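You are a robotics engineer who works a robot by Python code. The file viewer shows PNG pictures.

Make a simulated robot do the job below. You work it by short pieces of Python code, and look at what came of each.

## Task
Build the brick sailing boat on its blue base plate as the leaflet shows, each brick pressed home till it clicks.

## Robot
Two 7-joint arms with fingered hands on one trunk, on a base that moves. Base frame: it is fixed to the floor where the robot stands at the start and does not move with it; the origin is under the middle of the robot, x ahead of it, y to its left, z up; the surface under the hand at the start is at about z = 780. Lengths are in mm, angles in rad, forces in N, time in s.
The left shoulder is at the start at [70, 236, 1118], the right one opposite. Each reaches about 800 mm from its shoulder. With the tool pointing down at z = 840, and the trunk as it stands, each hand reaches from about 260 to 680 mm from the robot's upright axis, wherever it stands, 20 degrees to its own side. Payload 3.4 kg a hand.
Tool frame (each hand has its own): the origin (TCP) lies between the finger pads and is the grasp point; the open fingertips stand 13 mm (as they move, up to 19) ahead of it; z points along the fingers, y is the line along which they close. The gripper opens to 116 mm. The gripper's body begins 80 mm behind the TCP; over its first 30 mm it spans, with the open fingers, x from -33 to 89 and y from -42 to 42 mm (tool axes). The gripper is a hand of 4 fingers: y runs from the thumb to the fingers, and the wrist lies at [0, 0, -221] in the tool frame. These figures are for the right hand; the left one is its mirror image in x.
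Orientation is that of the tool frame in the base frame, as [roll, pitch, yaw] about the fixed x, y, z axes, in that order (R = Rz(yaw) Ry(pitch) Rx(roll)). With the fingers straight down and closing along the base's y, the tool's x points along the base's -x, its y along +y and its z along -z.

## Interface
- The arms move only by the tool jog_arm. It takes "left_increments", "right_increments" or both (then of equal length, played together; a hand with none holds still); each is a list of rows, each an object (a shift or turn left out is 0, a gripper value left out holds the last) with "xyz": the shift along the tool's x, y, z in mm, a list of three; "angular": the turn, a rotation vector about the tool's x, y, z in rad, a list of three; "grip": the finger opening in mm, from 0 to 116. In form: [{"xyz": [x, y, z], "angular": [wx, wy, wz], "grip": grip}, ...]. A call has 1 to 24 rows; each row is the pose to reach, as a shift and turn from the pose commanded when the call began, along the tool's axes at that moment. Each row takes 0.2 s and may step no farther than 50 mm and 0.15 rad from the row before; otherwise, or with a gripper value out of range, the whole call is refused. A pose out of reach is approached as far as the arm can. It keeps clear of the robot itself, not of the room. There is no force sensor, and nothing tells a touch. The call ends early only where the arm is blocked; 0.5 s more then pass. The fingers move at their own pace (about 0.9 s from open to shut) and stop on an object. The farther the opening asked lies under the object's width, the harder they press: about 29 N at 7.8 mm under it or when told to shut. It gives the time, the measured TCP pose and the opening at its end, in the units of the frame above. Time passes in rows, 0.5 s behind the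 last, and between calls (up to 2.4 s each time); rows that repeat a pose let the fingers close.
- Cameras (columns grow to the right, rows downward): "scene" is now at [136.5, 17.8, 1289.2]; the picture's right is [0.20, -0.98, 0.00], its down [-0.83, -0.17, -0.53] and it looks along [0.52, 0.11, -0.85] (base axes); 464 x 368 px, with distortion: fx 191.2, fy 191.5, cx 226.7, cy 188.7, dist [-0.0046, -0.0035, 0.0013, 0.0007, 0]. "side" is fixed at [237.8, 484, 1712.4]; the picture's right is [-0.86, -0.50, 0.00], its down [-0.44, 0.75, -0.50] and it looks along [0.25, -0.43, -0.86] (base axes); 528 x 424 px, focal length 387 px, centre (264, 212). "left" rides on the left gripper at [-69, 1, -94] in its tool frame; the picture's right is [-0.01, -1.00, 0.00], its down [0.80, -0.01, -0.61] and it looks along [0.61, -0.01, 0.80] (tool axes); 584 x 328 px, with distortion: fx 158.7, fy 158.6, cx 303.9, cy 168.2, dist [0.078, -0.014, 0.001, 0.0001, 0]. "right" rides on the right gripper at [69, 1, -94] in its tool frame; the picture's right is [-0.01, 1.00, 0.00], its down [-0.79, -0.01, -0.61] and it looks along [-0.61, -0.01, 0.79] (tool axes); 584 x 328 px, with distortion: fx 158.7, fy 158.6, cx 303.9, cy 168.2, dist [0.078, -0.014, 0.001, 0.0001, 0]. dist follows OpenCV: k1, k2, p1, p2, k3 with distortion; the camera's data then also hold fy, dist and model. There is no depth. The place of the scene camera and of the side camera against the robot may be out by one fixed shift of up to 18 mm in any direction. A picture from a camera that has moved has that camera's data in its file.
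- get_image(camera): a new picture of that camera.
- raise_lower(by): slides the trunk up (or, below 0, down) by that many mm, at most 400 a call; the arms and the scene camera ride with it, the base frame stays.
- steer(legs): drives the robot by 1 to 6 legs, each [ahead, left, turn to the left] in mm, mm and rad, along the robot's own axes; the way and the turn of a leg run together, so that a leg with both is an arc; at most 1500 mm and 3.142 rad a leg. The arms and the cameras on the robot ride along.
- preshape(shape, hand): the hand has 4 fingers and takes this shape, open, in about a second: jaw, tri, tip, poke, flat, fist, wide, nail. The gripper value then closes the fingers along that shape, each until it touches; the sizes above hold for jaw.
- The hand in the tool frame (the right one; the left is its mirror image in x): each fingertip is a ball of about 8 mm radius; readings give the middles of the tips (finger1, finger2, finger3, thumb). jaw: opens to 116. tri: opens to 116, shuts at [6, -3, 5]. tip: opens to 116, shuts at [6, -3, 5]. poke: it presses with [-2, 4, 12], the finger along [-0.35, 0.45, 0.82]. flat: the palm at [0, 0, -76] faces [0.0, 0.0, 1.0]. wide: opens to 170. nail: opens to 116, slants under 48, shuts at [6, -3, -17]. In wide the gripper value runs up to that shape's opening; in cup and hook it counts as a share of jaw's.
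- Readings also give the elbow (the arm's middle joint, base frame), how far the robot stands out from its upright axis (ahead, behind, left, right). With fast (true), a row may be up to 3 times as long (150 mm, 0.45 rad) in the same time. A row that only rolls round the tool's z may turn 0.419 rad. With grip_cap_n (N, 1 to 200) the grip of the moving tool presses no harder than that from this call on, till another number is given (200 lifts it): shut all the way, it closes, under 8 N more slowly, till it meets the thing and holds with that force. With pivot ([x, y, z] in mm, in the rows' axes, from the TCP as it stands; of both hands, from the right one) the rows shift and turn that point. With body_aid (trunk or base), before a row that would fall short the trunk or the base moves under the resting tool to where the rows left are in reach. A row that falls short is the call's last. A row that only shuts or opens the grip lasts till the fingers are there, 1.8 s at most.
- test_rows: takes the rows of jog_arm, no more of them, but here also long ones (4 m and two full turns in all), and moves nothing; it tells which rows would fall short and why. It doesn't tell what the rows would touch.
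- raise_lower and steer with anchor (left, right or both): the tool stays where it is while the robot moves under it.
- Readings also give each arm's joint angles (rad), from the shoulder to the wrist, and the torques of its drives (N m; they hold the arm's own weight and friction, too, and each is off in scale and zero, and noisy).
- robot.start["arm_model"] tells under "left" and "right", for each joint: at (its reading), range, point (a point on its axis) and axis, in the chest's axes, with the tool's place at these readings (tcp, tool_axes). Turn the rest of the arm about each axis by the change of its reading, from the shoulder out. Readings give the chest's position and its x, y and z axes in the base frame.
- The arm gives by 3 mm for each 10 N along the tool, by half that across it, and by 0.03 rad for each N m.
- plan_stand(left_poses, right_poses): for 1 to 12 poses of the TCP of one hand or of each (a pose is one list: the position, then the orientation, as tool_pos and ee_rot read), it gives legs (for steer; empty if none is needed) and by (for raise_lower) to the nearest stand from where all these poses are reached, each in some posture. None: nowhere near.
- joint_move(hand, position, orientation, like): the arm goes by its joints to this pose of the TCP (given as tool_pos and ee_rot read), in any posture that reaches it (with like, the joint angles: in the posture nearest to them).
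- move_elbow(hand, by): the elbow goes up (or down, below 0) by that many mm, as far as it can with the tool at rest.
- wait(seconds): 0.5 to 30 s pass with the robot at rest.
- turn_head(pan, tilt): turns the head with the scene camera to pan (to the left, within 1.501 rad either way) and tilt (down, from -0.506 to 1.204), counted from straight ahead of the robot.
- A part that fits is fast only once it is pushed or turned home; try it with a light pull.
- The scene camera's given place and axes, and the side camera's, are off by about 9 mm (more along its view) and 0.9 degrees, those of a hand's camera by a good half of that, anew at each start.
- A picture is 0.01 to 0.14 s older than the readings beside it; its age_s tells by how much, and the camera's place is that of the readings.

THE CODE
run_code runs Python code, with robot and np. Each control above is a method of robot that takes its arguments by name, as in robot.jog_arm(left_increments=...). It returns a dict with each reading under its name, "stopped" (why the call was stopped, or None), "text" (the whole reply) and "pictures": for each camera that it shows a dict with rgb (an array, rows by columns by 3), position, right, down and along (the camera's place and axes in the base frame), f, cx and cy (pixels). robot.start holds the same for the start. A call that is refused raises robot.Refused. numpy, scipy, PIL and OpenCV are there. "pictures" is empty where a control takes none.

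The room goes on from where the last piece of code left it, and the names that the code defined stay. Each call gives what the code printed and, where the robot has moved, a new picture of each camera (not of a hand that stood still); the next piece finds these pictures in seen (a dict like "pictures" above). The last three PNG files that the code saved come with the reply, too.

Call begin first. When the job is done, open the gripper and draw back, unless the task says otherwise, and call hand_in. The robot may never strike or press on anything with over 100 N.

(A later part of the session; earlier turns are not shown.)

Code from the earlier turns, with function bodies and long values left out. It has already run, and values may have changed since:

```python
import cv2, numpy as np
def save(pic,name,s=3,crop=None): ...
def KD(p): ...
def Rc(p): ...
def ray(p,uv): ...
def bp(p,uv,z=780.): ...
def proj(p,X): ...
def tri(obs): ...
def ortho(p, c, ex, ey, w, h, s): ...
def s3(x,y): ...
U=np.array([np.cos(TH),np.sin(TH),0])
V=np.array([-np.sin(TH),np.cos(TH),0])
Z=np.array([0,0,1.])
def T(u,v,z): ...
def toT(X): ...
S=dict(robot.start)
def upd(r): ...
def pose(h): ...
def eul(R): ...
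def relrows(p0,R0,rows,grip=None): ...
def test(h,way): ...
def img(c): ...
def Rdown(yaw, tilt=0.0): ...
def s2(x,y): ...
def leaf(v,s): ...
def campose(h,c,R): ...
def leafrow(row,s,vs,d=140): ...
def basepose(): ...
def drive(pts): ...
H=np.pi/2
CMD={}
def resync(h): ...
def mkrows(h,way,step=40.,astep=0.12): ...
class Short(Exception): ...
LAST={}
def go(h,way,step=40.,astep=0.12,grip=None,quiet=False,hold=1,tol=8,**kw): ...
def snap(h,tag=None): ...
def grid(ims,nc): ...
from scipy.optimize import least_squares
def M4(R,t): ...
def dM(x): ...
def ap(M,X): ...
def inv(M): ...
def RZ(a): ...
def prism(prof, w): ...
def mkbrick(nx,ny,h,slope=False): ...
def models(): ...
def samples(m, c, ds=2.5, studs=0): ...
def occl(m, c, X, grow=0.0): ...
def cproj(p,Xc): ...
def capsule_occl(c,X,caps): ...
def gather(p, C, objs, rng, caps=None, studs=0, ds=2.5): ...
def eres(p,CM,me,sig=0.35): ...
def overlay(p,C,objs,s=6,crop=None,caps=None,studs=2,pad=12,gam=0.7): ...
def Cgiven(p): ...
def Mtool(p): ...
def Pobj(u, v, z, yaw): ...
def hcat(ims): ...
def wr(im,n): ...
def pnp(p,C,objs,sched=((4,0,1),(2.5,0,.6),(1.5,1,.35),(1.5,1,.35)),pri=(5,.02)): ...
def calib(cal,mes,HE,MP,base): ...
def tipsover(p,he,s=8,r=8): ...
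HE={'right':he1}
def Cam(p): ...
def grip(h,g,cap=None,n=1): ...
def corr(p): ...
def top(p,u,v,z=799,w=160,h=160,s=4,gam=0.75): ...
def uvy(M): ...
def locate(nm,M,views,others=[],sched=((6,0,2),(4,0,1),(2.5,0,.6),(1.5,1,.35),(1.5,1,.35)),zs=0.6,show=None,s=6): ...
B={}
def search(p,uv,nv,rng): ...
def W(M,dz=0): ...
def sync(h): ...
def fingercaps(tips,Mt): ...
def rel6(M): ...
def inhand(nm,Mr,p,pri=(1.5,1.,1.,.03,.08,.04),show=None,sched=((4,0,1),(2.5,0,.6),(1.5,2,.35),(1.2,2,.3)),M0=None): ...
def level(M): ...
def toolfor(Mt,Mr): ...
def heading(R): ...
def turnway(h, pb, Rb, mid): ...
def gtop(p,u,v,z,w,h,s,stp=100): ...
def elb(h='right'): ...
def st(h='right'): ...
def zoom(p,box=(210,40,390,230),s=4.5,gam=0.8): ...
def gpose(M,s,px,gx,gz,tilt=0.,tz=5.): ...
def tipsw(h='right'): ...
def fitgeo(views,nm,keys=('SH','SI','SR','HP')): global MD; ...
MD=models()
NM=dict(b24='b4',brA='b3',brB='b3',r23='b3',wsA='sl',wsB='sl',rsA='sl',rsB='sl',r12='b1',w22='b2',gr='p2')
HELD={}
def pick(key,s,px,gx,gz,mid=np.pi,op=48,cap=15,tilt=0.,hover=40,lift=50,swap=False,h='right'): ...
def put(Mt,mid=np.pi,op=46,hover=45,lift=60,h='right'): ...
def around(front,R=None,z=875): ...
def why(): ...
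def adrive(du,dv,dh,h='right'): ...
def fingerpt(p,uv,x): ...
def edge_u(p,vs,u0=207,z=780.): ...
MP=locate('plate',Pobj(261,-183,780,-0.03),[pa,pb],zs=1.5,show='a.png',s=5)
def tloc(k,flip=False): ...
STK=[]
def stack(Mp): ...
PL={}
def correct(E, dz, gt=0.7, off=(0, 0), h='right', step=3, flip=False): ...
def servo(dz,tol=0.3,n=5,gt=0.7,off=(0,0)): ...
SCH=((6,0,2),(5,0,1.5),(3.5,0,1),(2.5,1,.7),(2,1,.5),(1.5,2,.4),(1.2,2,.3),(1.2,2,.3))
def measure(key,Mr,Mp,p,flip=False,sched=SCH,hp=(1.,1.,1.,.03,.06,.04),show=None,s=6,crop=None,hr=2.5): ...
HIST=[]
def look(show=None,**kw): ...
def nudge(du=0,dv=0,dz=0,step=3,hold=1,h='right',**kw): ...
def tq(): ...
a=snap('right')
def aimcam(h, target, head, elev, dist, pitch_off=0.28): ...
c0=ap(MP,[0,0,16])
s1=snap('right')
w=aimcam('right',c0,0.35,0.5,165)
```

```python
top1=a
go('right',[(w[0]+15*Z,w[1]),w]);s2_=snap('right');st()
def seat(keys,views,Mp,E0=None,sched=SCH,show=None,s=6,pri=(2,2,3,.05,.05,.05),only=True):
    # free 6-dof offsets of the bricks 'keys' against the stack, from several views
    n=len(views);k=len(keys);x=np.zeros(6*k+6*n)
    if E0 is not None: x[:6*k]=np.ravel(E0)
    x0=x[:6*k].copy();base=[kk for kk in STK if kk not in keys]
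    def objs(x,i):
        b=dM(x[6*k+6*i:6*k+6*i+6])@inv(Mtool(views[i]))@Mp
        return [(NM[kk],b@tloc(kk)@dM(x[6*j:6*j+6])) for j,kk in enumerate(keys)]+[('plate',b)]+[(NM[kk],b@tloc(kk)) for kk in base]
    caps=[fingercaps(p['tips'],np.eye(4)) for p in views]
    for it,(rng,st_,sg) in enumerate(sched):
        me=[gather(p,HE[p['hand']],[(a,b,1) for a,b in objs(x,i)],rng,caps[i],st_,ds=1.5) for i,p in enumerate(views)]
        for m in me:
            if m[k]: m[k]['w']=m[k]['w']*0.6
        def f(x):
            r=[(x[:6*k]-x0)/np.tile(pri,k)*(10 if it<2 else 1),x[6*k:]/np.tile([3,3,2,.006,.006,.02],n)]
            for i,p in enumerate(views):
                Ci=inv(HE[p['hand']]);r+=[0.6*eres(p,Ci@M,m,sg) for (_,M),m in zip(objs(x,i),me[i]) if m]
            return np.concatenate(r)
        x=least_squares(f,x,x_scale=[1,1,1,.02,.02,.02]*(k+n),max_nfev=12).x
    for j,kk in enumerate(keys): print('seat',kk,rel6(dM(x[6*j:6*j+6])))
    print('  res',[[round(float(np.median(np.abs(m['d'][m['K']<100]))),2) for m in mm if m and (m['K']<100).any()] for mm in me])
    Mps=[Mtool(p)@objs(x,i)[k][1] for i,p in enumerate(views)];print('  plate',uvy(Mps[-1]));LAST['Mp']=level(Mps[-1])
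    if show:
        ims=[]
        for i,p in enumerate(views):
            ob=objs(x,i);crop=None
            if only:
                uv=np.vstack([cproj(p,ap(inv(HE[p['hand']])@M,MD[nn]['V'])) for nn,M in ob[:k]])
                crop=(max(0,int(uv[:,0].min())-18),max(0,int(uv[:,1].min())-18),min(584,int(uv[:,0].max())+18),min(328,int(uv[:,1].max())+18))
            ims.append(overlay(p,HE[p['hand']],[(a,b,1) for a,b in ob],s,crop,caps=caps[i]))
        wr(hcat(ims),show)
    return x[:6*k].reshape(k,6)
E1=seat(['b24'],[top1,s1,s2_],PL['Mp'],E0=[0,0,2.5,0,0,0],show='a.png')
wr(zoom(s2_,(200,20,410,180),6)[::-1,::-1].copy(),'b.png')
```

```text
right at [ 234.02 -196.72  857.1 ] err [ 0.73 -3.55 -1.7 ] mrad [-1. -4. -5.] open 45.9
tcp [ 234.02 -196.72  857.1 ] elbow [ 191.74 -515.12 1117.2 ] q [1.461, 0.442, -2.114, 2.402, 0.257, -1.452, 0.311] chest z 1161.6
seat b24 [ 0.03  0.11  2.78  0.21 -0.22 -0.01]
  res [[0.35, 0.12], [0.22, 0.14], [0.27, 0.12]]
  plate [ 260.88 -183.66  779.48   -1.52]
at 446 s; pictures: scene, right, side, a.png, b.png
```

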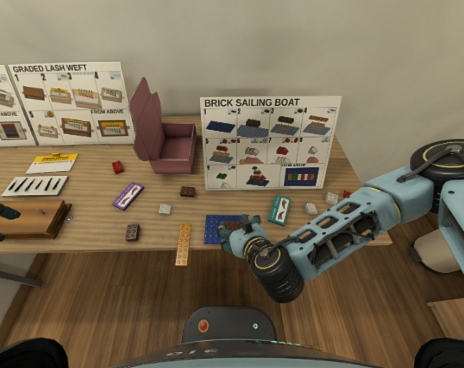

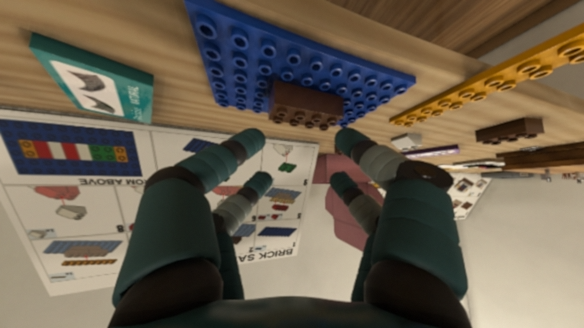

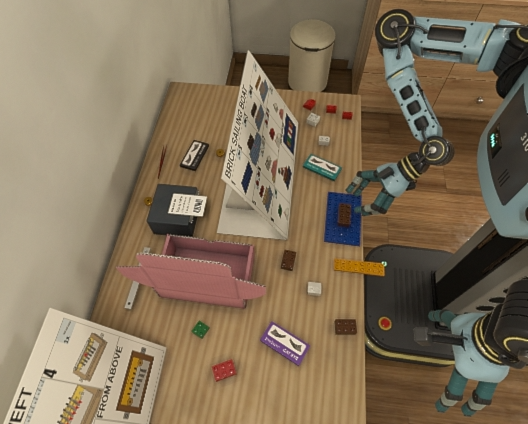

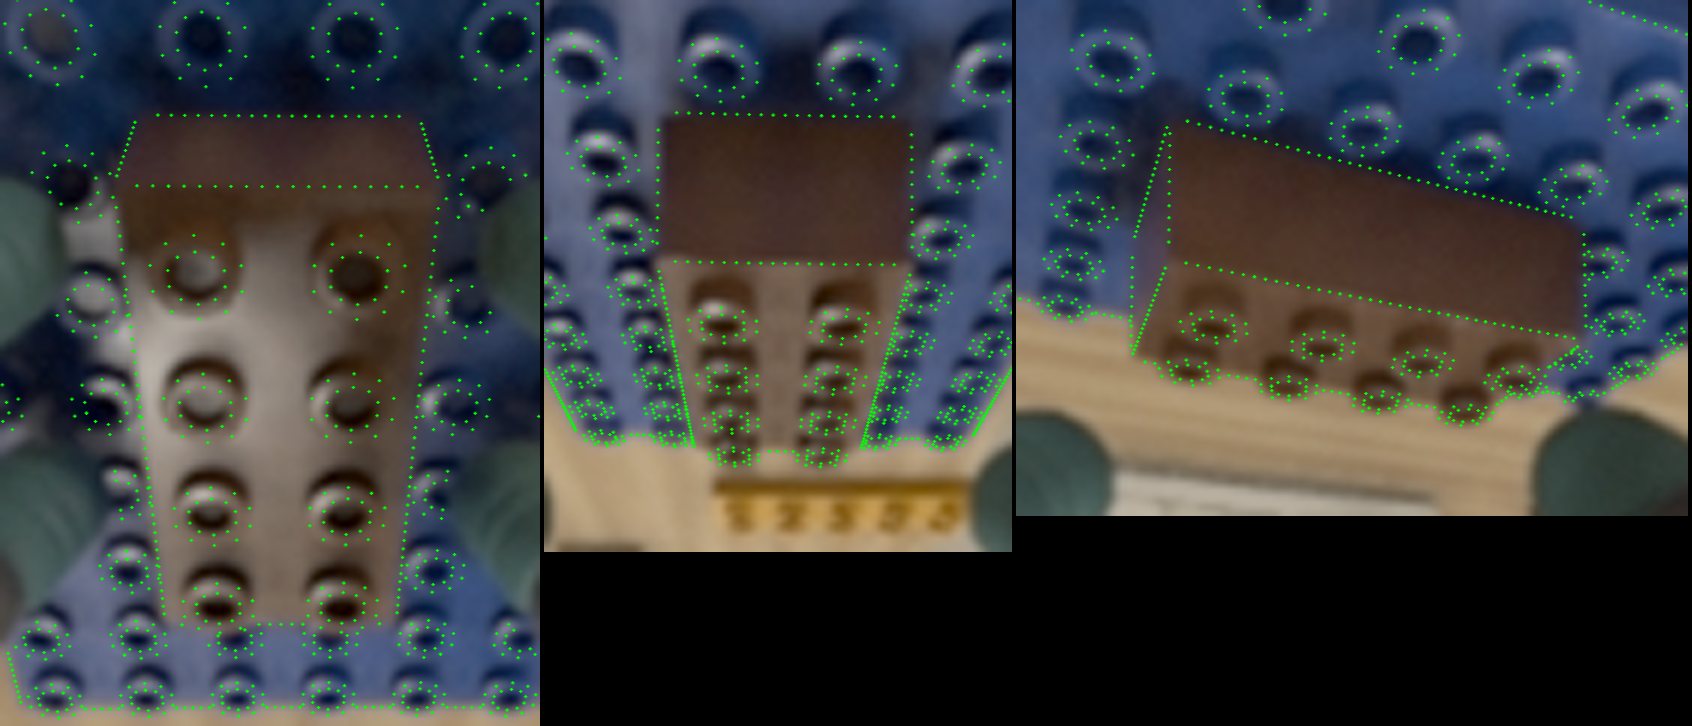

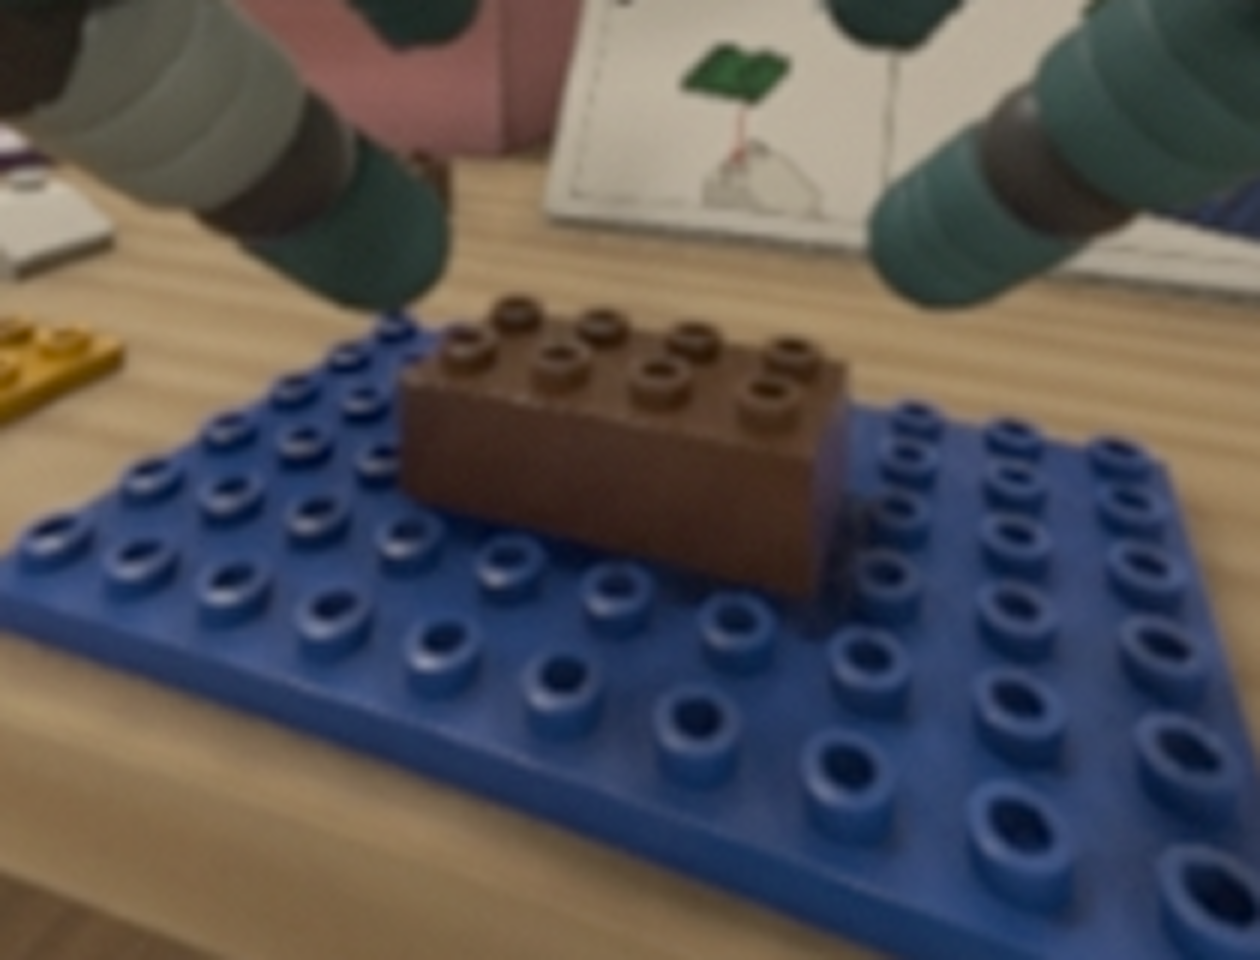

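```python
go('right',[(T(262,-212,875),Rdown(1.2,0.79)),(T(262,-195,875),Rdown(H,0.3)),(T(261,-183,850),Rdown(H))]);st()
grip('right',0,cap=30);upd(robot.wait(seconds=0.5));print(S['right_fingertips'])
def pm(key,e0,Mp=None,quiet=False,show=None):
    # seat of a placed brick from one new picture, lateral place held by a tight prior
    a=snap('right');HIST.append(a)
    e=seat([key],[a],PL['Mp'],E0=e0,pri=(.15,.3,3,.02,.02,.01),show=show,sched=SCH[1:])[0]
    PL['Mp']=LAST['Mp'].copy();PL['Mp'][2,3]=780;return e,a
e,a=pm('b24',[0,0,2.8,0,0,0])
Gp=gpose(PL['Mp']@tloc('b24'),1,0,0,19.2+4.1+9.3,tz=3.)
sync('right');go('right',[W(Gp,10)],step=10);e,a=pm('b24',[0,0,2.8,0,0,0],show='a.png')
print(rel6(inv(Mtool(a))@PL['Mp']))
```

```text
right at [ 261.8  -186.22  849.7 ] err [ 0.8  -3.22 -0.3 ] mrad [ 2. -2. -1.] open 45.9
tcp [ 261.8  -186.22  849.7 ] elbow [ 196.22 -421.95 1258.9 ] q [1.997, 0.087, -2.264, 1.813, 1.92, -0.876, -1.714] chest z 1161.4
grip 0.0 [[18.7, 5.1, 5.6], [-19.7, 5.7, 4.0], [-19.1, -4.2, 3.8], [17.8, -5.3, 5.0]]
[[18.7, 5.1, 5.6], [-19.7, 5.7, 4.0], [-19.5, -3.4, 4.0], [17.6, -4.0, 3.2]]
seat b24 [-0.1   0.22  2.81 -0.61 -0.66 -0.04]
  res [[0.22, 0.14]]
  plate [ 260.57 -183.37  779.81   -1.38]
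right at [ 261.88 -182.23  831.2 ] err [ 1.32  1.14 -0.8 ] mrad [-3.  2.  1.] open 0.0
seat b24 [-0.06  0.14  2.36 -0.31 -0.56  0.27]
  res [[0.11, 0.14]]
  plate [ 262.19 -182.75  779.49   -1.46]
[   0.36   -0.4    51.2  -179.91   -0.2    -0.27]
at 454 s; pictures: scene, right, side, a.png
```

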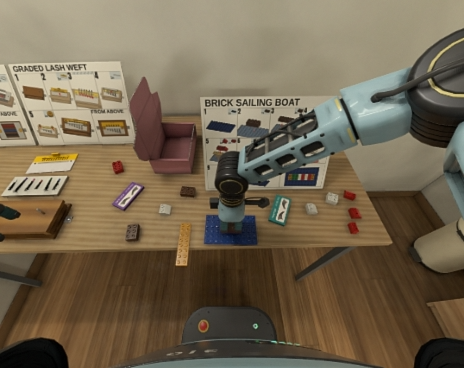

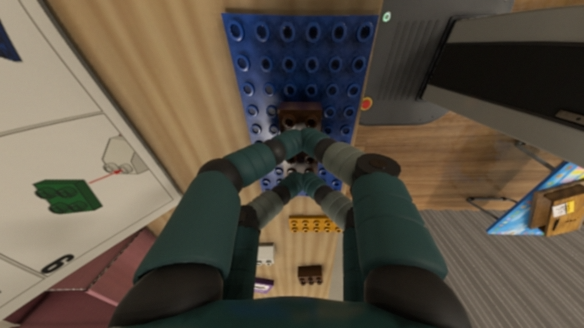

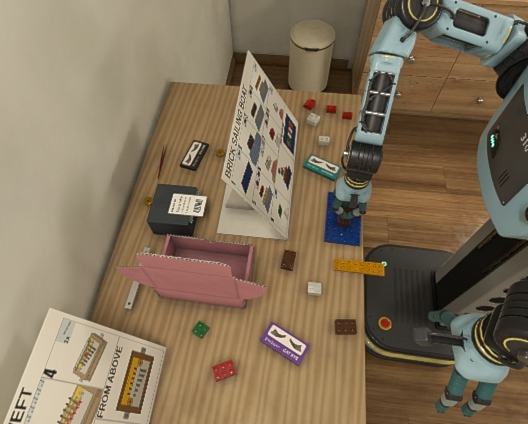

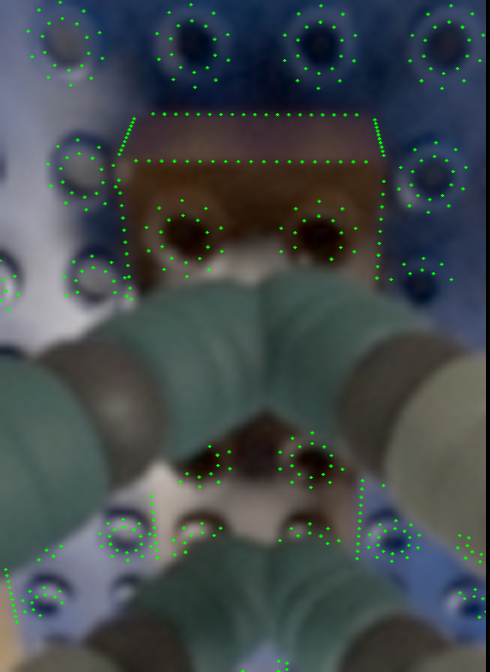

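```python
import io,contextlib
def hgt(a):
    C,me=pnp(a,Cam(a),[(n,M,1) for n,M in stack(PL['Mp'])],sched=SCH[1:],pri=(3,.01))
    return (inv(PL['Mp'])@C@inv(HE['right']))[:3,3]
h0=hgt(a);z0=CMD['right'][0][2];print(h0)
for d in (-5,-3,-4,-4,-3):
    nudge(dz=d,step=2);a=snap('right');h=hgt(a)
    over=h[2]-h0[2]+z0-CMD['right'][0][2]
    print('h',h,'over',round(over,1),'F',round(over/0.3));tq()
    with contextlib.redirect_stdout(io.StringIO()): e=seat(['b24'],[a],PL['Mp'],E0=[0,0,1.5,0,0,0],pri=(.15,.3,3,.02,.02,.01),sched=SCH[1:])[0]
    print('     seat z',round(e[2],2))
wr(zoom(a,(220,60,380,220),6),'a.png')
```

```text
[-0.61 -0.22 51.68]
  cmd [ 260.57 -183.37  827.  ] read [ 259.93 -182.48  827.1 ] h [-0.28  0.2  46.7 ] over 0.0 F 0
     tq [14.5, 0.29, 2.52, -2.53] tips [5.6 4.  4.  3.2]
     seat z 2.61
  cmd [ 260.57 -183.37  824.  ] read [ 259.94 -181.94  826.8 ] h [-0.76  0.11 46.4 ] over 2.7 F 9
     tq [12.94, 0.71, 1.61, -2.6] tips [5.6 4.  4.  3.2]
     seat z 2.64
  cmd [ 260.57 -183.37  820.  ] read [ 260.58 -182.22  825.4 ] h [-0.68 -0.55 45.67] over 6.0 F 20
     tq [9.13, 0.11, -0.18, -2.1] tips [5.6 4.  4.  3.2]
     seat z 2.36
  cmd [ 260.57 -183.37  816.  ] read [ 259.11 -183.11  824.2 ] h [-0.52 -2.11 44.09] over 8.4 F 28
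     tq [7.53, -0.63, -1.64, -3.07] tips [5.6 4.  4.  3.2]
     seat z 2.5
  cmd [ 260.57 -183.37  813.  ] read [ 258.26 -182.31  824.1 ] h [-0.69 -2.02 43.37] over 10.7 F 36
     tq [4.84, -1.12, -2.4, -1.8] tips [3.9 4.  4.  3.2]
     seat z 2.09
at 458 s; pictures: scene, right, side, a.png
```

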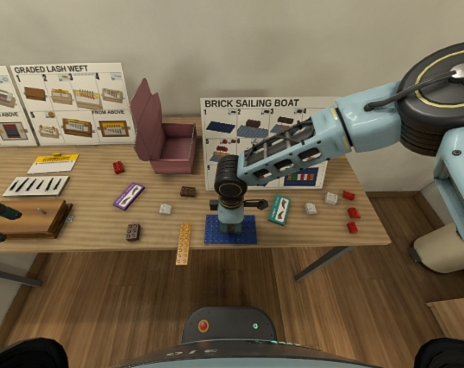

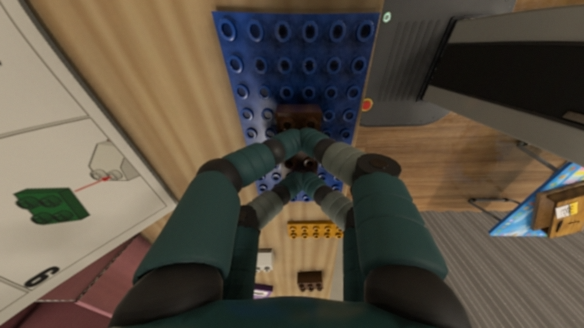

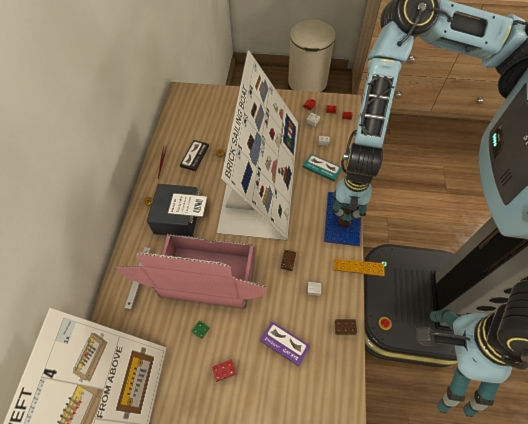

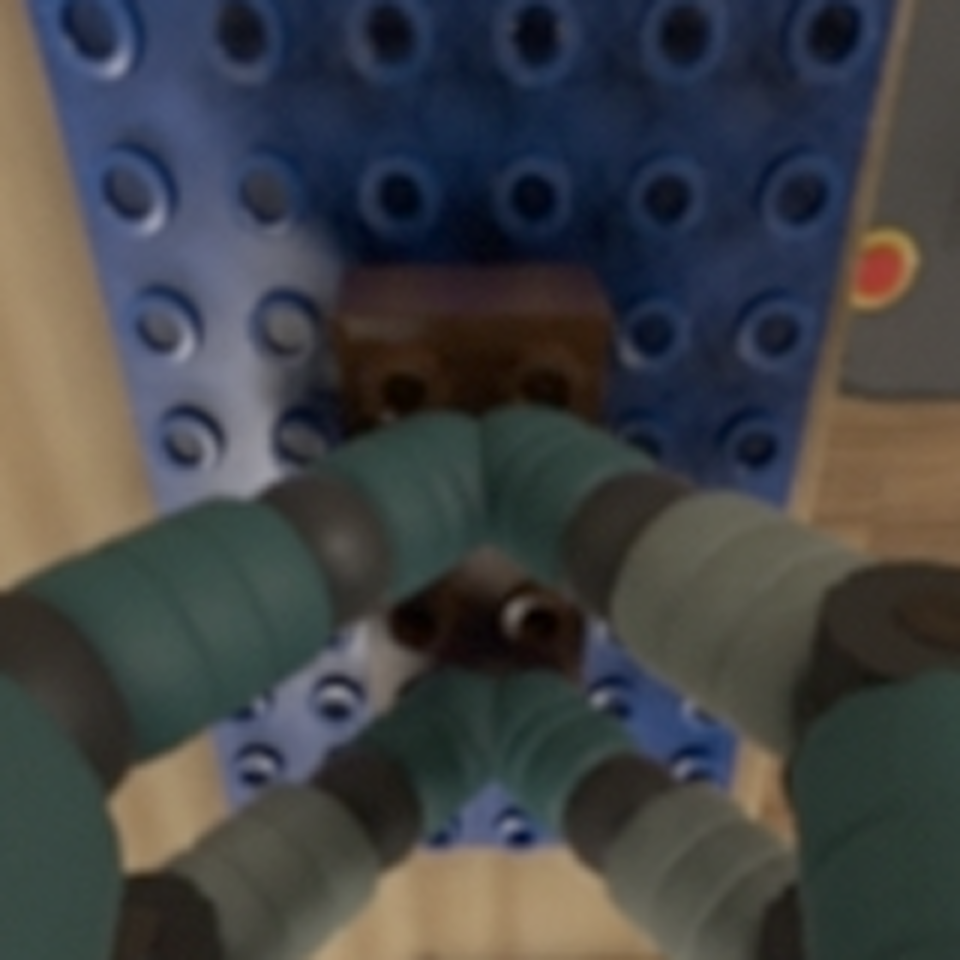

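```python
print(toT(CMD['right'][0]),toT(pose('right')[0]),S['time'])
def pstep(d,key):
    nudge(dz=d,step=2);a=snap('right');h=hgt(a)
    over=h[2]-h0[2]+z0-CMD['right'][0][2]
    with contextlib.redirect_stdout(io.StringIO()): e=seat([key],[a],PL['Mp'],E0=[0,0,1.5,0,0,0],pri=(.15,.3,3,.02,.02,.01),sched=SCH[1:])[0]
    print('h',h,'over',round(over,1),'F',round(over/0.3),'seat z',round(e[2],2));tq()
    return a,over,e[2]
for i in range(4):
    a,over,sz=pstep(-2,'b24')
    if sz<0.5 or over>17: break
wr(zoom(a,(220,60,380,220),6),'a.png')
```

```text
[ 260.57 -183.37  813.  ] [ 258.26 -182.31  824.1 ] 457.8
  cmd [ 260.57 -183.37  811.  ] read [ 259.69 -182.27  822.4 ] h [-0.8  -1.55 42.26] over 11.6 F 39 seat z -0.18
     tq [2.02, -1.43, -2.94, 0.24] tips [3.9 2.9 3.7 4.5]
at 458 s; pictures: scene, side, a.png
```

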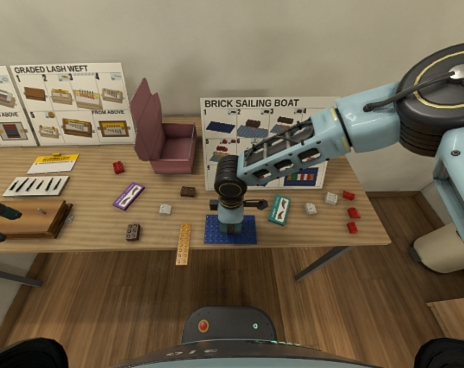

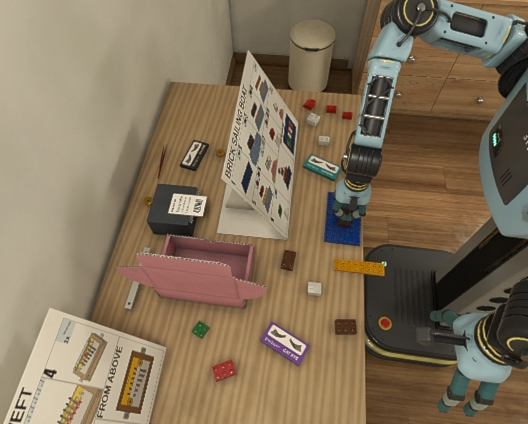

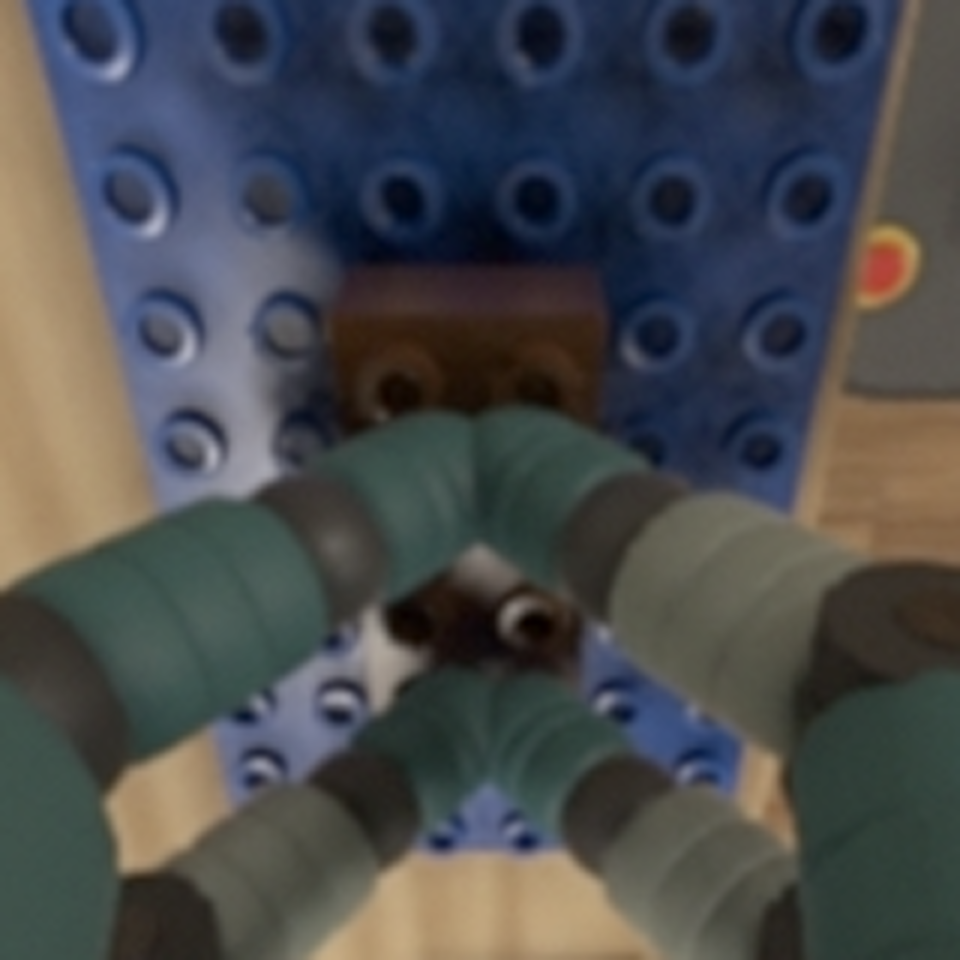

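```python
a,over,sz=pstep(-2,'b24')
nudge(dz=16,step=4);nudge(dz=30,step=12);print()
grip('right',46);t1=snap('right')
w=aimcam('right',c0,H,0.5,165)
go('right',[(w[0]+20*Z,w[1]),w]);s1=snap('right')
w=aimcam('right',c0,0.8,0.5,165)
go('right',[w]);s2_=snap('right');st()
E1=seat(['b24'],[t1,s1,s2_],PL['Mp'],E0=[0,0,1,0,0,0],show='a.png')
wr(zoom(s2_,(200,20,410,180),6)[::-1,::-1].copy(),'b.png')
```

```text
cmd [ 260.57 -183.37  809.  ] read [ 259.56 -182.32  822.3 ] h [-0.76 -1.67 42.18] over 13.5 F 45 seat z 0.01
     tq [0.78, -2.12, -3.53, 0.18] tips [3.9 2.9 3.7 4.5]
  cmd [ 260.57 -183.37  825.  ] read [ 260.05 -181.44  825.6 ]   cmd [ 260.57 -183.37  855.  ] read [ 261.23 -182.49  855.7 ] 
grip 45.3 [[19.2, 31.1, 5.5], [-18.6, 30.1, 4.9], [-18.9, -31.2, 4.8], [18.0, -31.7, 5.3]]
right at [ 261.38 -211.83  857.9 ] err [-0.22 -0.24 -0.9 ] mrad [-1. -0. -2.] open 45.6
right at [ 240.69 -202.74  858.9 ] err [-0.12  1.22  0.1 ] mrad [-3. -1. -4.] open 45.7
tcp [ 240.69 -202.74  858.9 ] elbow [ 111.45 -614.85 1076.4 ] q [1.138, 0.892, -1.789, 2.423, 0.288, -0.937, -0.506] chest z 1161.8
seat b24 [-0.35  0.52 -0.03  1.    0.26 -0.23]
  res [[0.18, 0.11], [0.12, 0.11], [0.11, 0.19]]
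  plate [ 262.08 -182.45  779.71   -1.32]
at 467 s; pictures: scene, right, side, a.png, b.png
```

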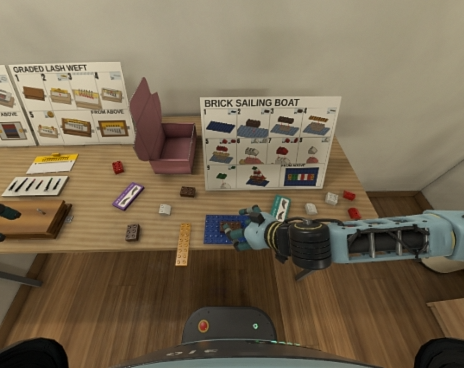

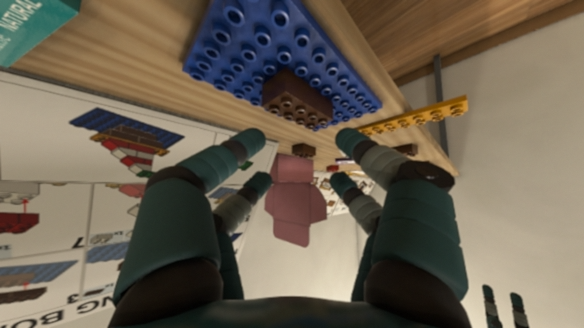

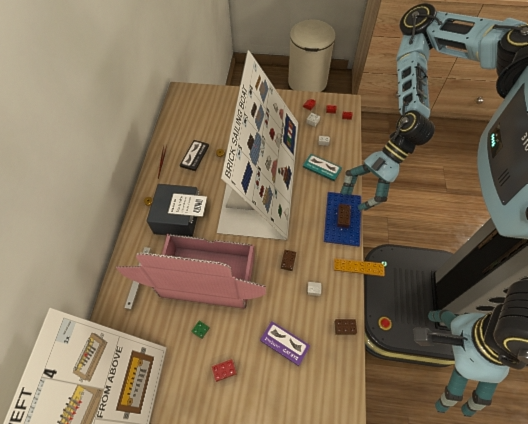

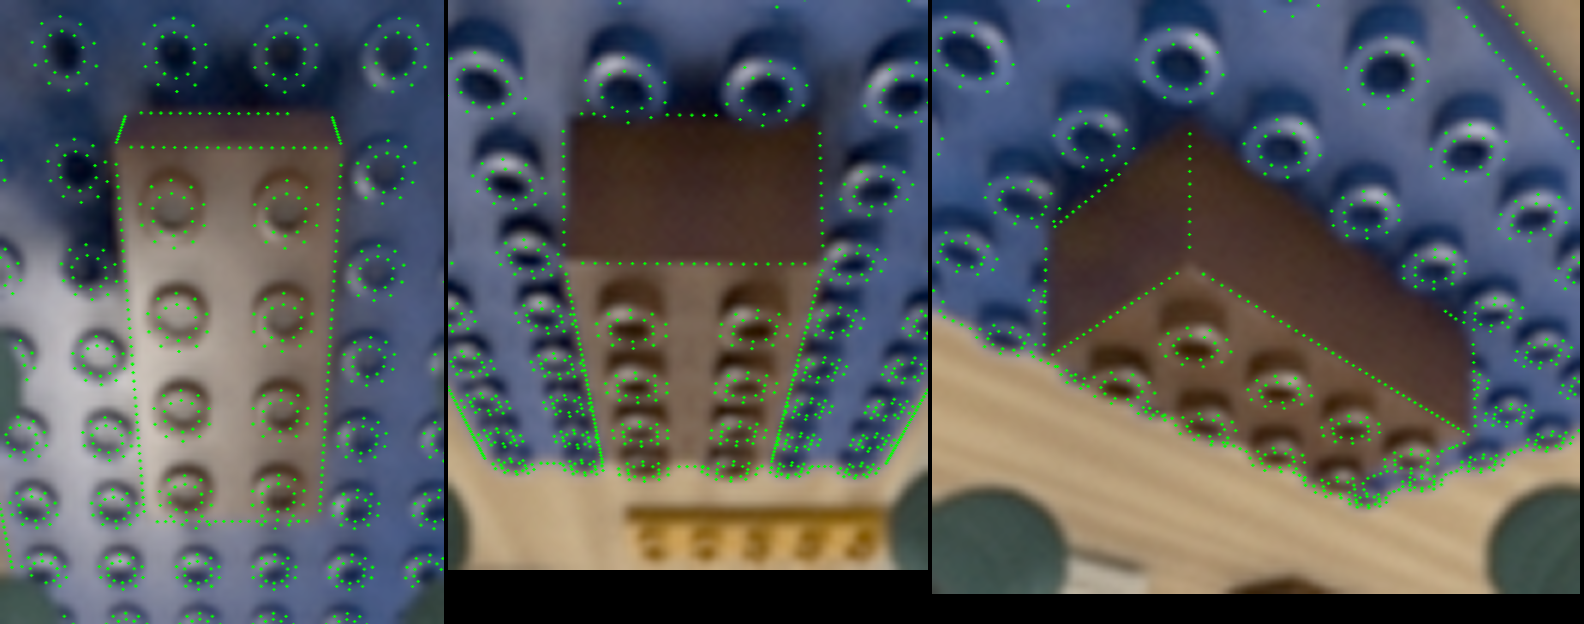

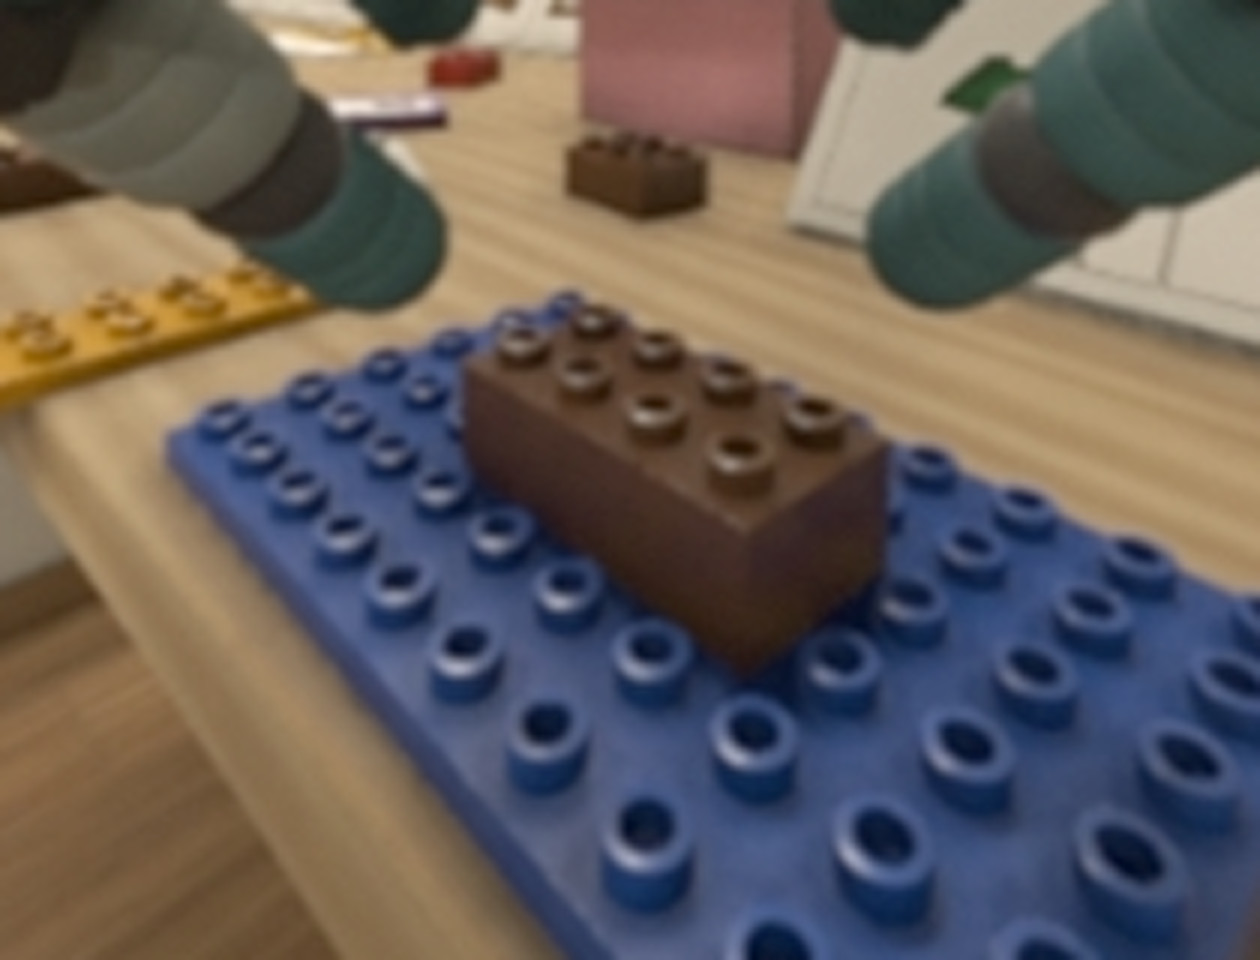

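```python
STK.append('b24');PL['Mp']=LAST['Mp'].copy();PL['Mp'][2,3]=780
go('right',[(T(235,-210,920),None),(T(230,-250,1040),Rdown(1.2,0.7))])
def unflip(p=None):
    p=T(240,-250,1040) if p is None else p
    r=upd(robot.joint_move(hand='right',position=p.tolist(),orientation=eul(Rdown(H)),like=[1.7,0.6,-1.45,1.9,-1.4,1.75,1.3]));resync('right');st()
unflip()
drive([(-120,-30,0)]);resync('right');resync('left');st()
```

```text
SHORT [ 235.92 -204.72  899.7 ] [   5.92   45.28 -140.3 ] [ 0.08 -0.02 -0.41] time: 467.9
left_tool_pos: [40.7, 265.7, 1089.0]
left_ee_rot: [-3.139, -0.003, -2.753]
left_opening: 116.0
left_shape: jaw
left_fingertips: [[-19.5, 66.8, 4.8], [19.3, 65.8, 5.0], [18.9, -66.4, 5.5], [-18.7, -66.5, 5.0]]
left_joint angles: [1.534, 1.925, -0.977, 2.269, 1.963, -1.981, 2.0]
left_joint
Traceback (most recent call last):
  File "code73", line 3, in <module>
    go('right',[(T(235,-210,920),None),(T(230,-250,1040),Rdown(1.2,0.7))])
    ~~^^^^^^^^^^^^^^^^^^^^^^^^^^^^^^^^^^^^^^^^^^^^^^^^^^^^^^^^^^^^^^^^^^^^
  File "code11", line 27, in go
    print('SHORT',toT(p),toT(p-p0),ea,r['text'][:300]); CMD[h]=(p,R); raise Short()
                                                                      ^^^^^^^^^^^^^
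Short
at 468 s; pictures: scene, right, side
```

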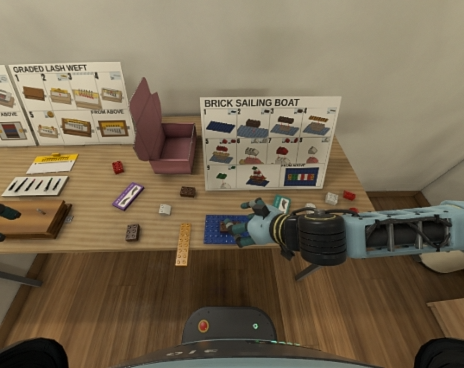

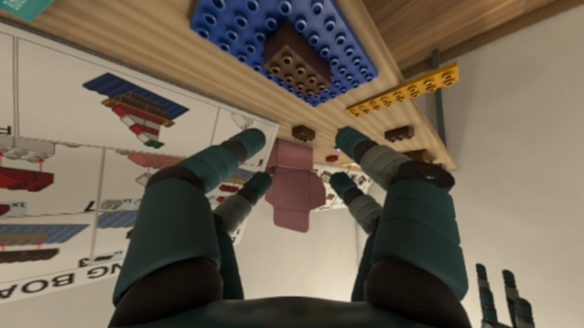

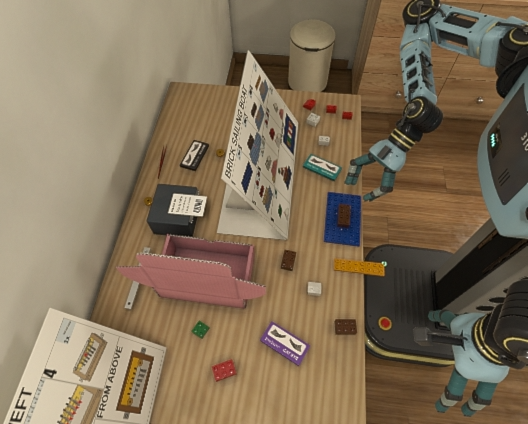

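```python
why();st()
go('right',[(T(290,-170,940),Rdown(1.2,0.7)),(T(290,-170,1020),Rdown(1.4,0.6))]);st()
def unflip(p=None):
    p=T(270,-230,1040) if p is None else p
    r=upd(robot.joint_move(hand='right',position=p.tolist(),orientation=eul(Rdown(H)),like=[1.7,0.6,-1.45,1.9,-1.4,1.75,1.3]));resync('right');st()
unflip()
drive([(-120,-30,0)]);resync('right');resync('left');st()
```

```text
right hand out of reach, approached as far as the arm can: row 2 (row 2: joint 4 at its end (1 is at the shoulder); short by 20.0 mm and 0.0 rad)
tcp [ 235.92 -204.72  899.7 ] elbow [ 107.89 -622.14 1093.  ] q [1.223, 0.929, -1.731, 2.519, 0.431, -0.998, -0.534] chest z 1161.8
right at [ 291.94 -173.03 1020.  ] err [ 1.94 -3.03  0.  ] mrad [5. 5. 3.] open 45.8
tcp [ 291.94 -173.03 1020.  ] elbow [ 157.15 -579.07 1189.7 ] q [1.672, 0.738, -1.566, 2.046, 1.752, -1.002, -1.705] chest z 1167.7
tcp [ 269.31 -230.13 1039.8 ] elbow [ 187.37 -520.76 1223.1 ] q [1.777, 0.485, -1.491, 1.88, -1.344, 1.684, 1.398] chest z 1167.6
base [-124.82  -35.6     0.  ]
tcp [ 274.63  -75.85 1039.3 ] elbow [ 200.64 -370.53 1224.  ] q [1.775, 0.487, -1.491, 1.878, -1.344, 1.682, 1.395] chest z 1166.7
at 477 s; pictures: scene, right, left, side
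```

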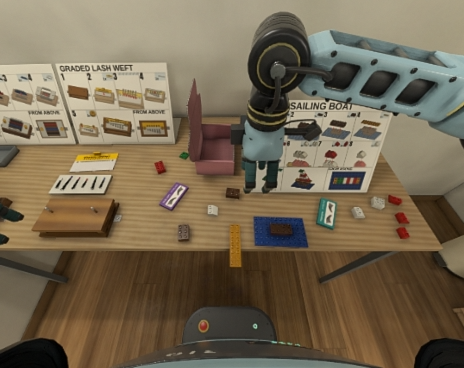

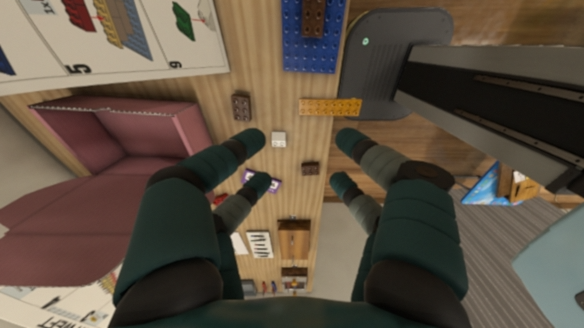

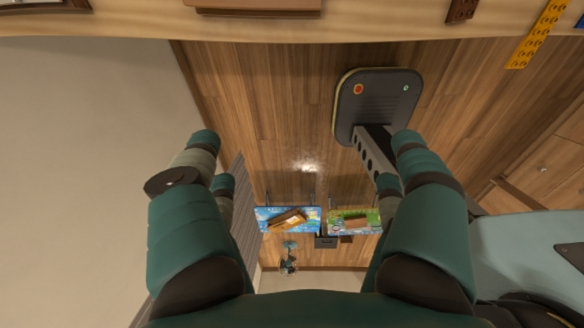

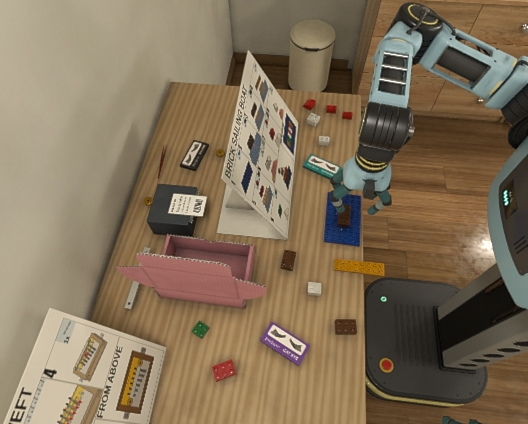

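```python
def restack(views,Mp=None):
    Mp=PL['Mp'] if Mp is None else Mp;out=[]
    for a in views:
        C,me=pnp(a,Cam(a),[(n,M,1) for n,M in stack(Mp)],sched=((9,0,3),(7,0,2))+SCH,pri=(6,.015))
        out.append(level(Cam(a)@inv(C)@Mp));print('stack',uvy(out[-1]),[round(float(np.median(np.abs(m['d'][m['K']<100]))),2) for m in me if m and (m['K']<100).any()]);Mp=out[-1]
    LAST['ov']=overlay(a,C,[(n,M,1) for n,M in stack(Mp if False else level(Cam(a)@inv(C)@out[-1]) if False else (PL['Mp'] if len(out)==1 else out[-2]))],4,caps=fingercaps(a['tips'],Mtool(a)))
    PL['Mp']=out[-1].copy();PL['Mp'][2,3]=780
go('right',[(T(262,-190,880),Rdown(H))]);restack([snap('right')]);wr(LAST['ov'],'c.png')
go('right',[(T(262,60,880),Rdown(2.6))])
a=snap('right');B['brA']=locate('b3',B['brA'],[a],sched=((9,0,3),)+SCH)
Mr=pick('brA',1,0,0,13.5,cap=29)
def begin_place(key,flip,hover=45,off=(0,0),mid=np.pi,first=16):
    Mr=HELD['right'][1];Tl=toolfor(PL['Mp']@tloc(key,flip)@M4(np.eye(3),np.array([off[0],off[1],0])*(-1 if flip else 1)),Mr)
    go('right',turnway('right',*W(Tl,hover),mid),step=30);sync('right');go('right',[W(Tl,first)],step=12)
    PL.update(key=key,Mr=Mr,Mr0=Mr.copy(),flip=flip);look();st()
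begin_place('brA',False,hover=50)
wr(LAST['mk'](),'a.png')
```

```text
right at [ 261.74 -188.91  879.  ] err [-0.26  1.09 -1.  ] mrad [1. 2. 6.] open 45.8
stack [ 261.73 -182.23  779.55   -1.38] [0.15, 0.24]
right at [262.38  61.06 882.3 ] err [0.38 1.06 2.3 ] mrad [-4.  1. -4.] open 45.8
b3 [251.99 117.3  780.46  97.19] med res [0.14] dv [ 0.    0.   -0.13]
right at [252.67 117.33 838.9 ] err [ 0.69  0.04 -0.06] mrad [-2.  6.  3.] open 47.5
b3 [252.   117.57 780.23  96.7 ] med res [0.14] dv [-0.   -0.    0.51]
right at [251.73 116.65 798.4 ] err [-0.28 -0.92 -0.33] mrad [ 2. -5. -2.] open 47.5
inhand [-0.19 -1.15 18.3 ] change [-0.48  0.3  -0.13] [0.15 1.43 0.16] res 0.16
grip 29.3 [[18.8, 20.1, 4.1], [-18.8, 20.4, 4.3], [-18.9, -20.2, 4.3], [17.5, -20.6, 2.2]]
right at [251.86 118.23 848.3 ] err [-0.15  0.65 -0.43] mrad [ 0.  3. -4.] open 29.3
inhand [-0.24  0.41 17.08] change [-0.1  -1.56  1.22] [-0.08 -1.7  -0.24] res 0.13
[[18.8, 20.1, 4.1], [-18.8, 20.4, 4.3], [-18.9, -20.2, 4.3], [17.5, -20.6, 2.2]]
tcp [251.86 118.23 848.3 ] elbow [ 205.24 -182.64 1126.2 ] q [1.417, -0.209, -1.74, 1.286, -1.679, 1.396, -0.162] chest z 1171.8
right at [ 263.58 -159.24  873.7 ] err [ 0.87 -0.75  1.02] mrad [-5. -0.  0.] open 29.3
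right at [ 261.58 -159.58  837.5 ] err [-1.12 -1.09 -1.18] mrad [ 1.  4. -1.] open 29.3
E [ 0.85 -0.97 14.36  0.36 -0.52  0.04] | hand [-0.33  0.32 17.3 ] | plate [ 261.49 -182.44  780.28   -1.57] res [0.17, 0.11, 0.26]
tcp [ 261.58 -159.58  837.5 ] elbow [ 159.63 -440.54 1132.1 ] q [1.442, 0.784, -1.782, 2.068, -1.799, 1.349, 1.349] chest z 1165.4
at 492 s; pictures: scene, right, side, c.png, b.png, a.png
```

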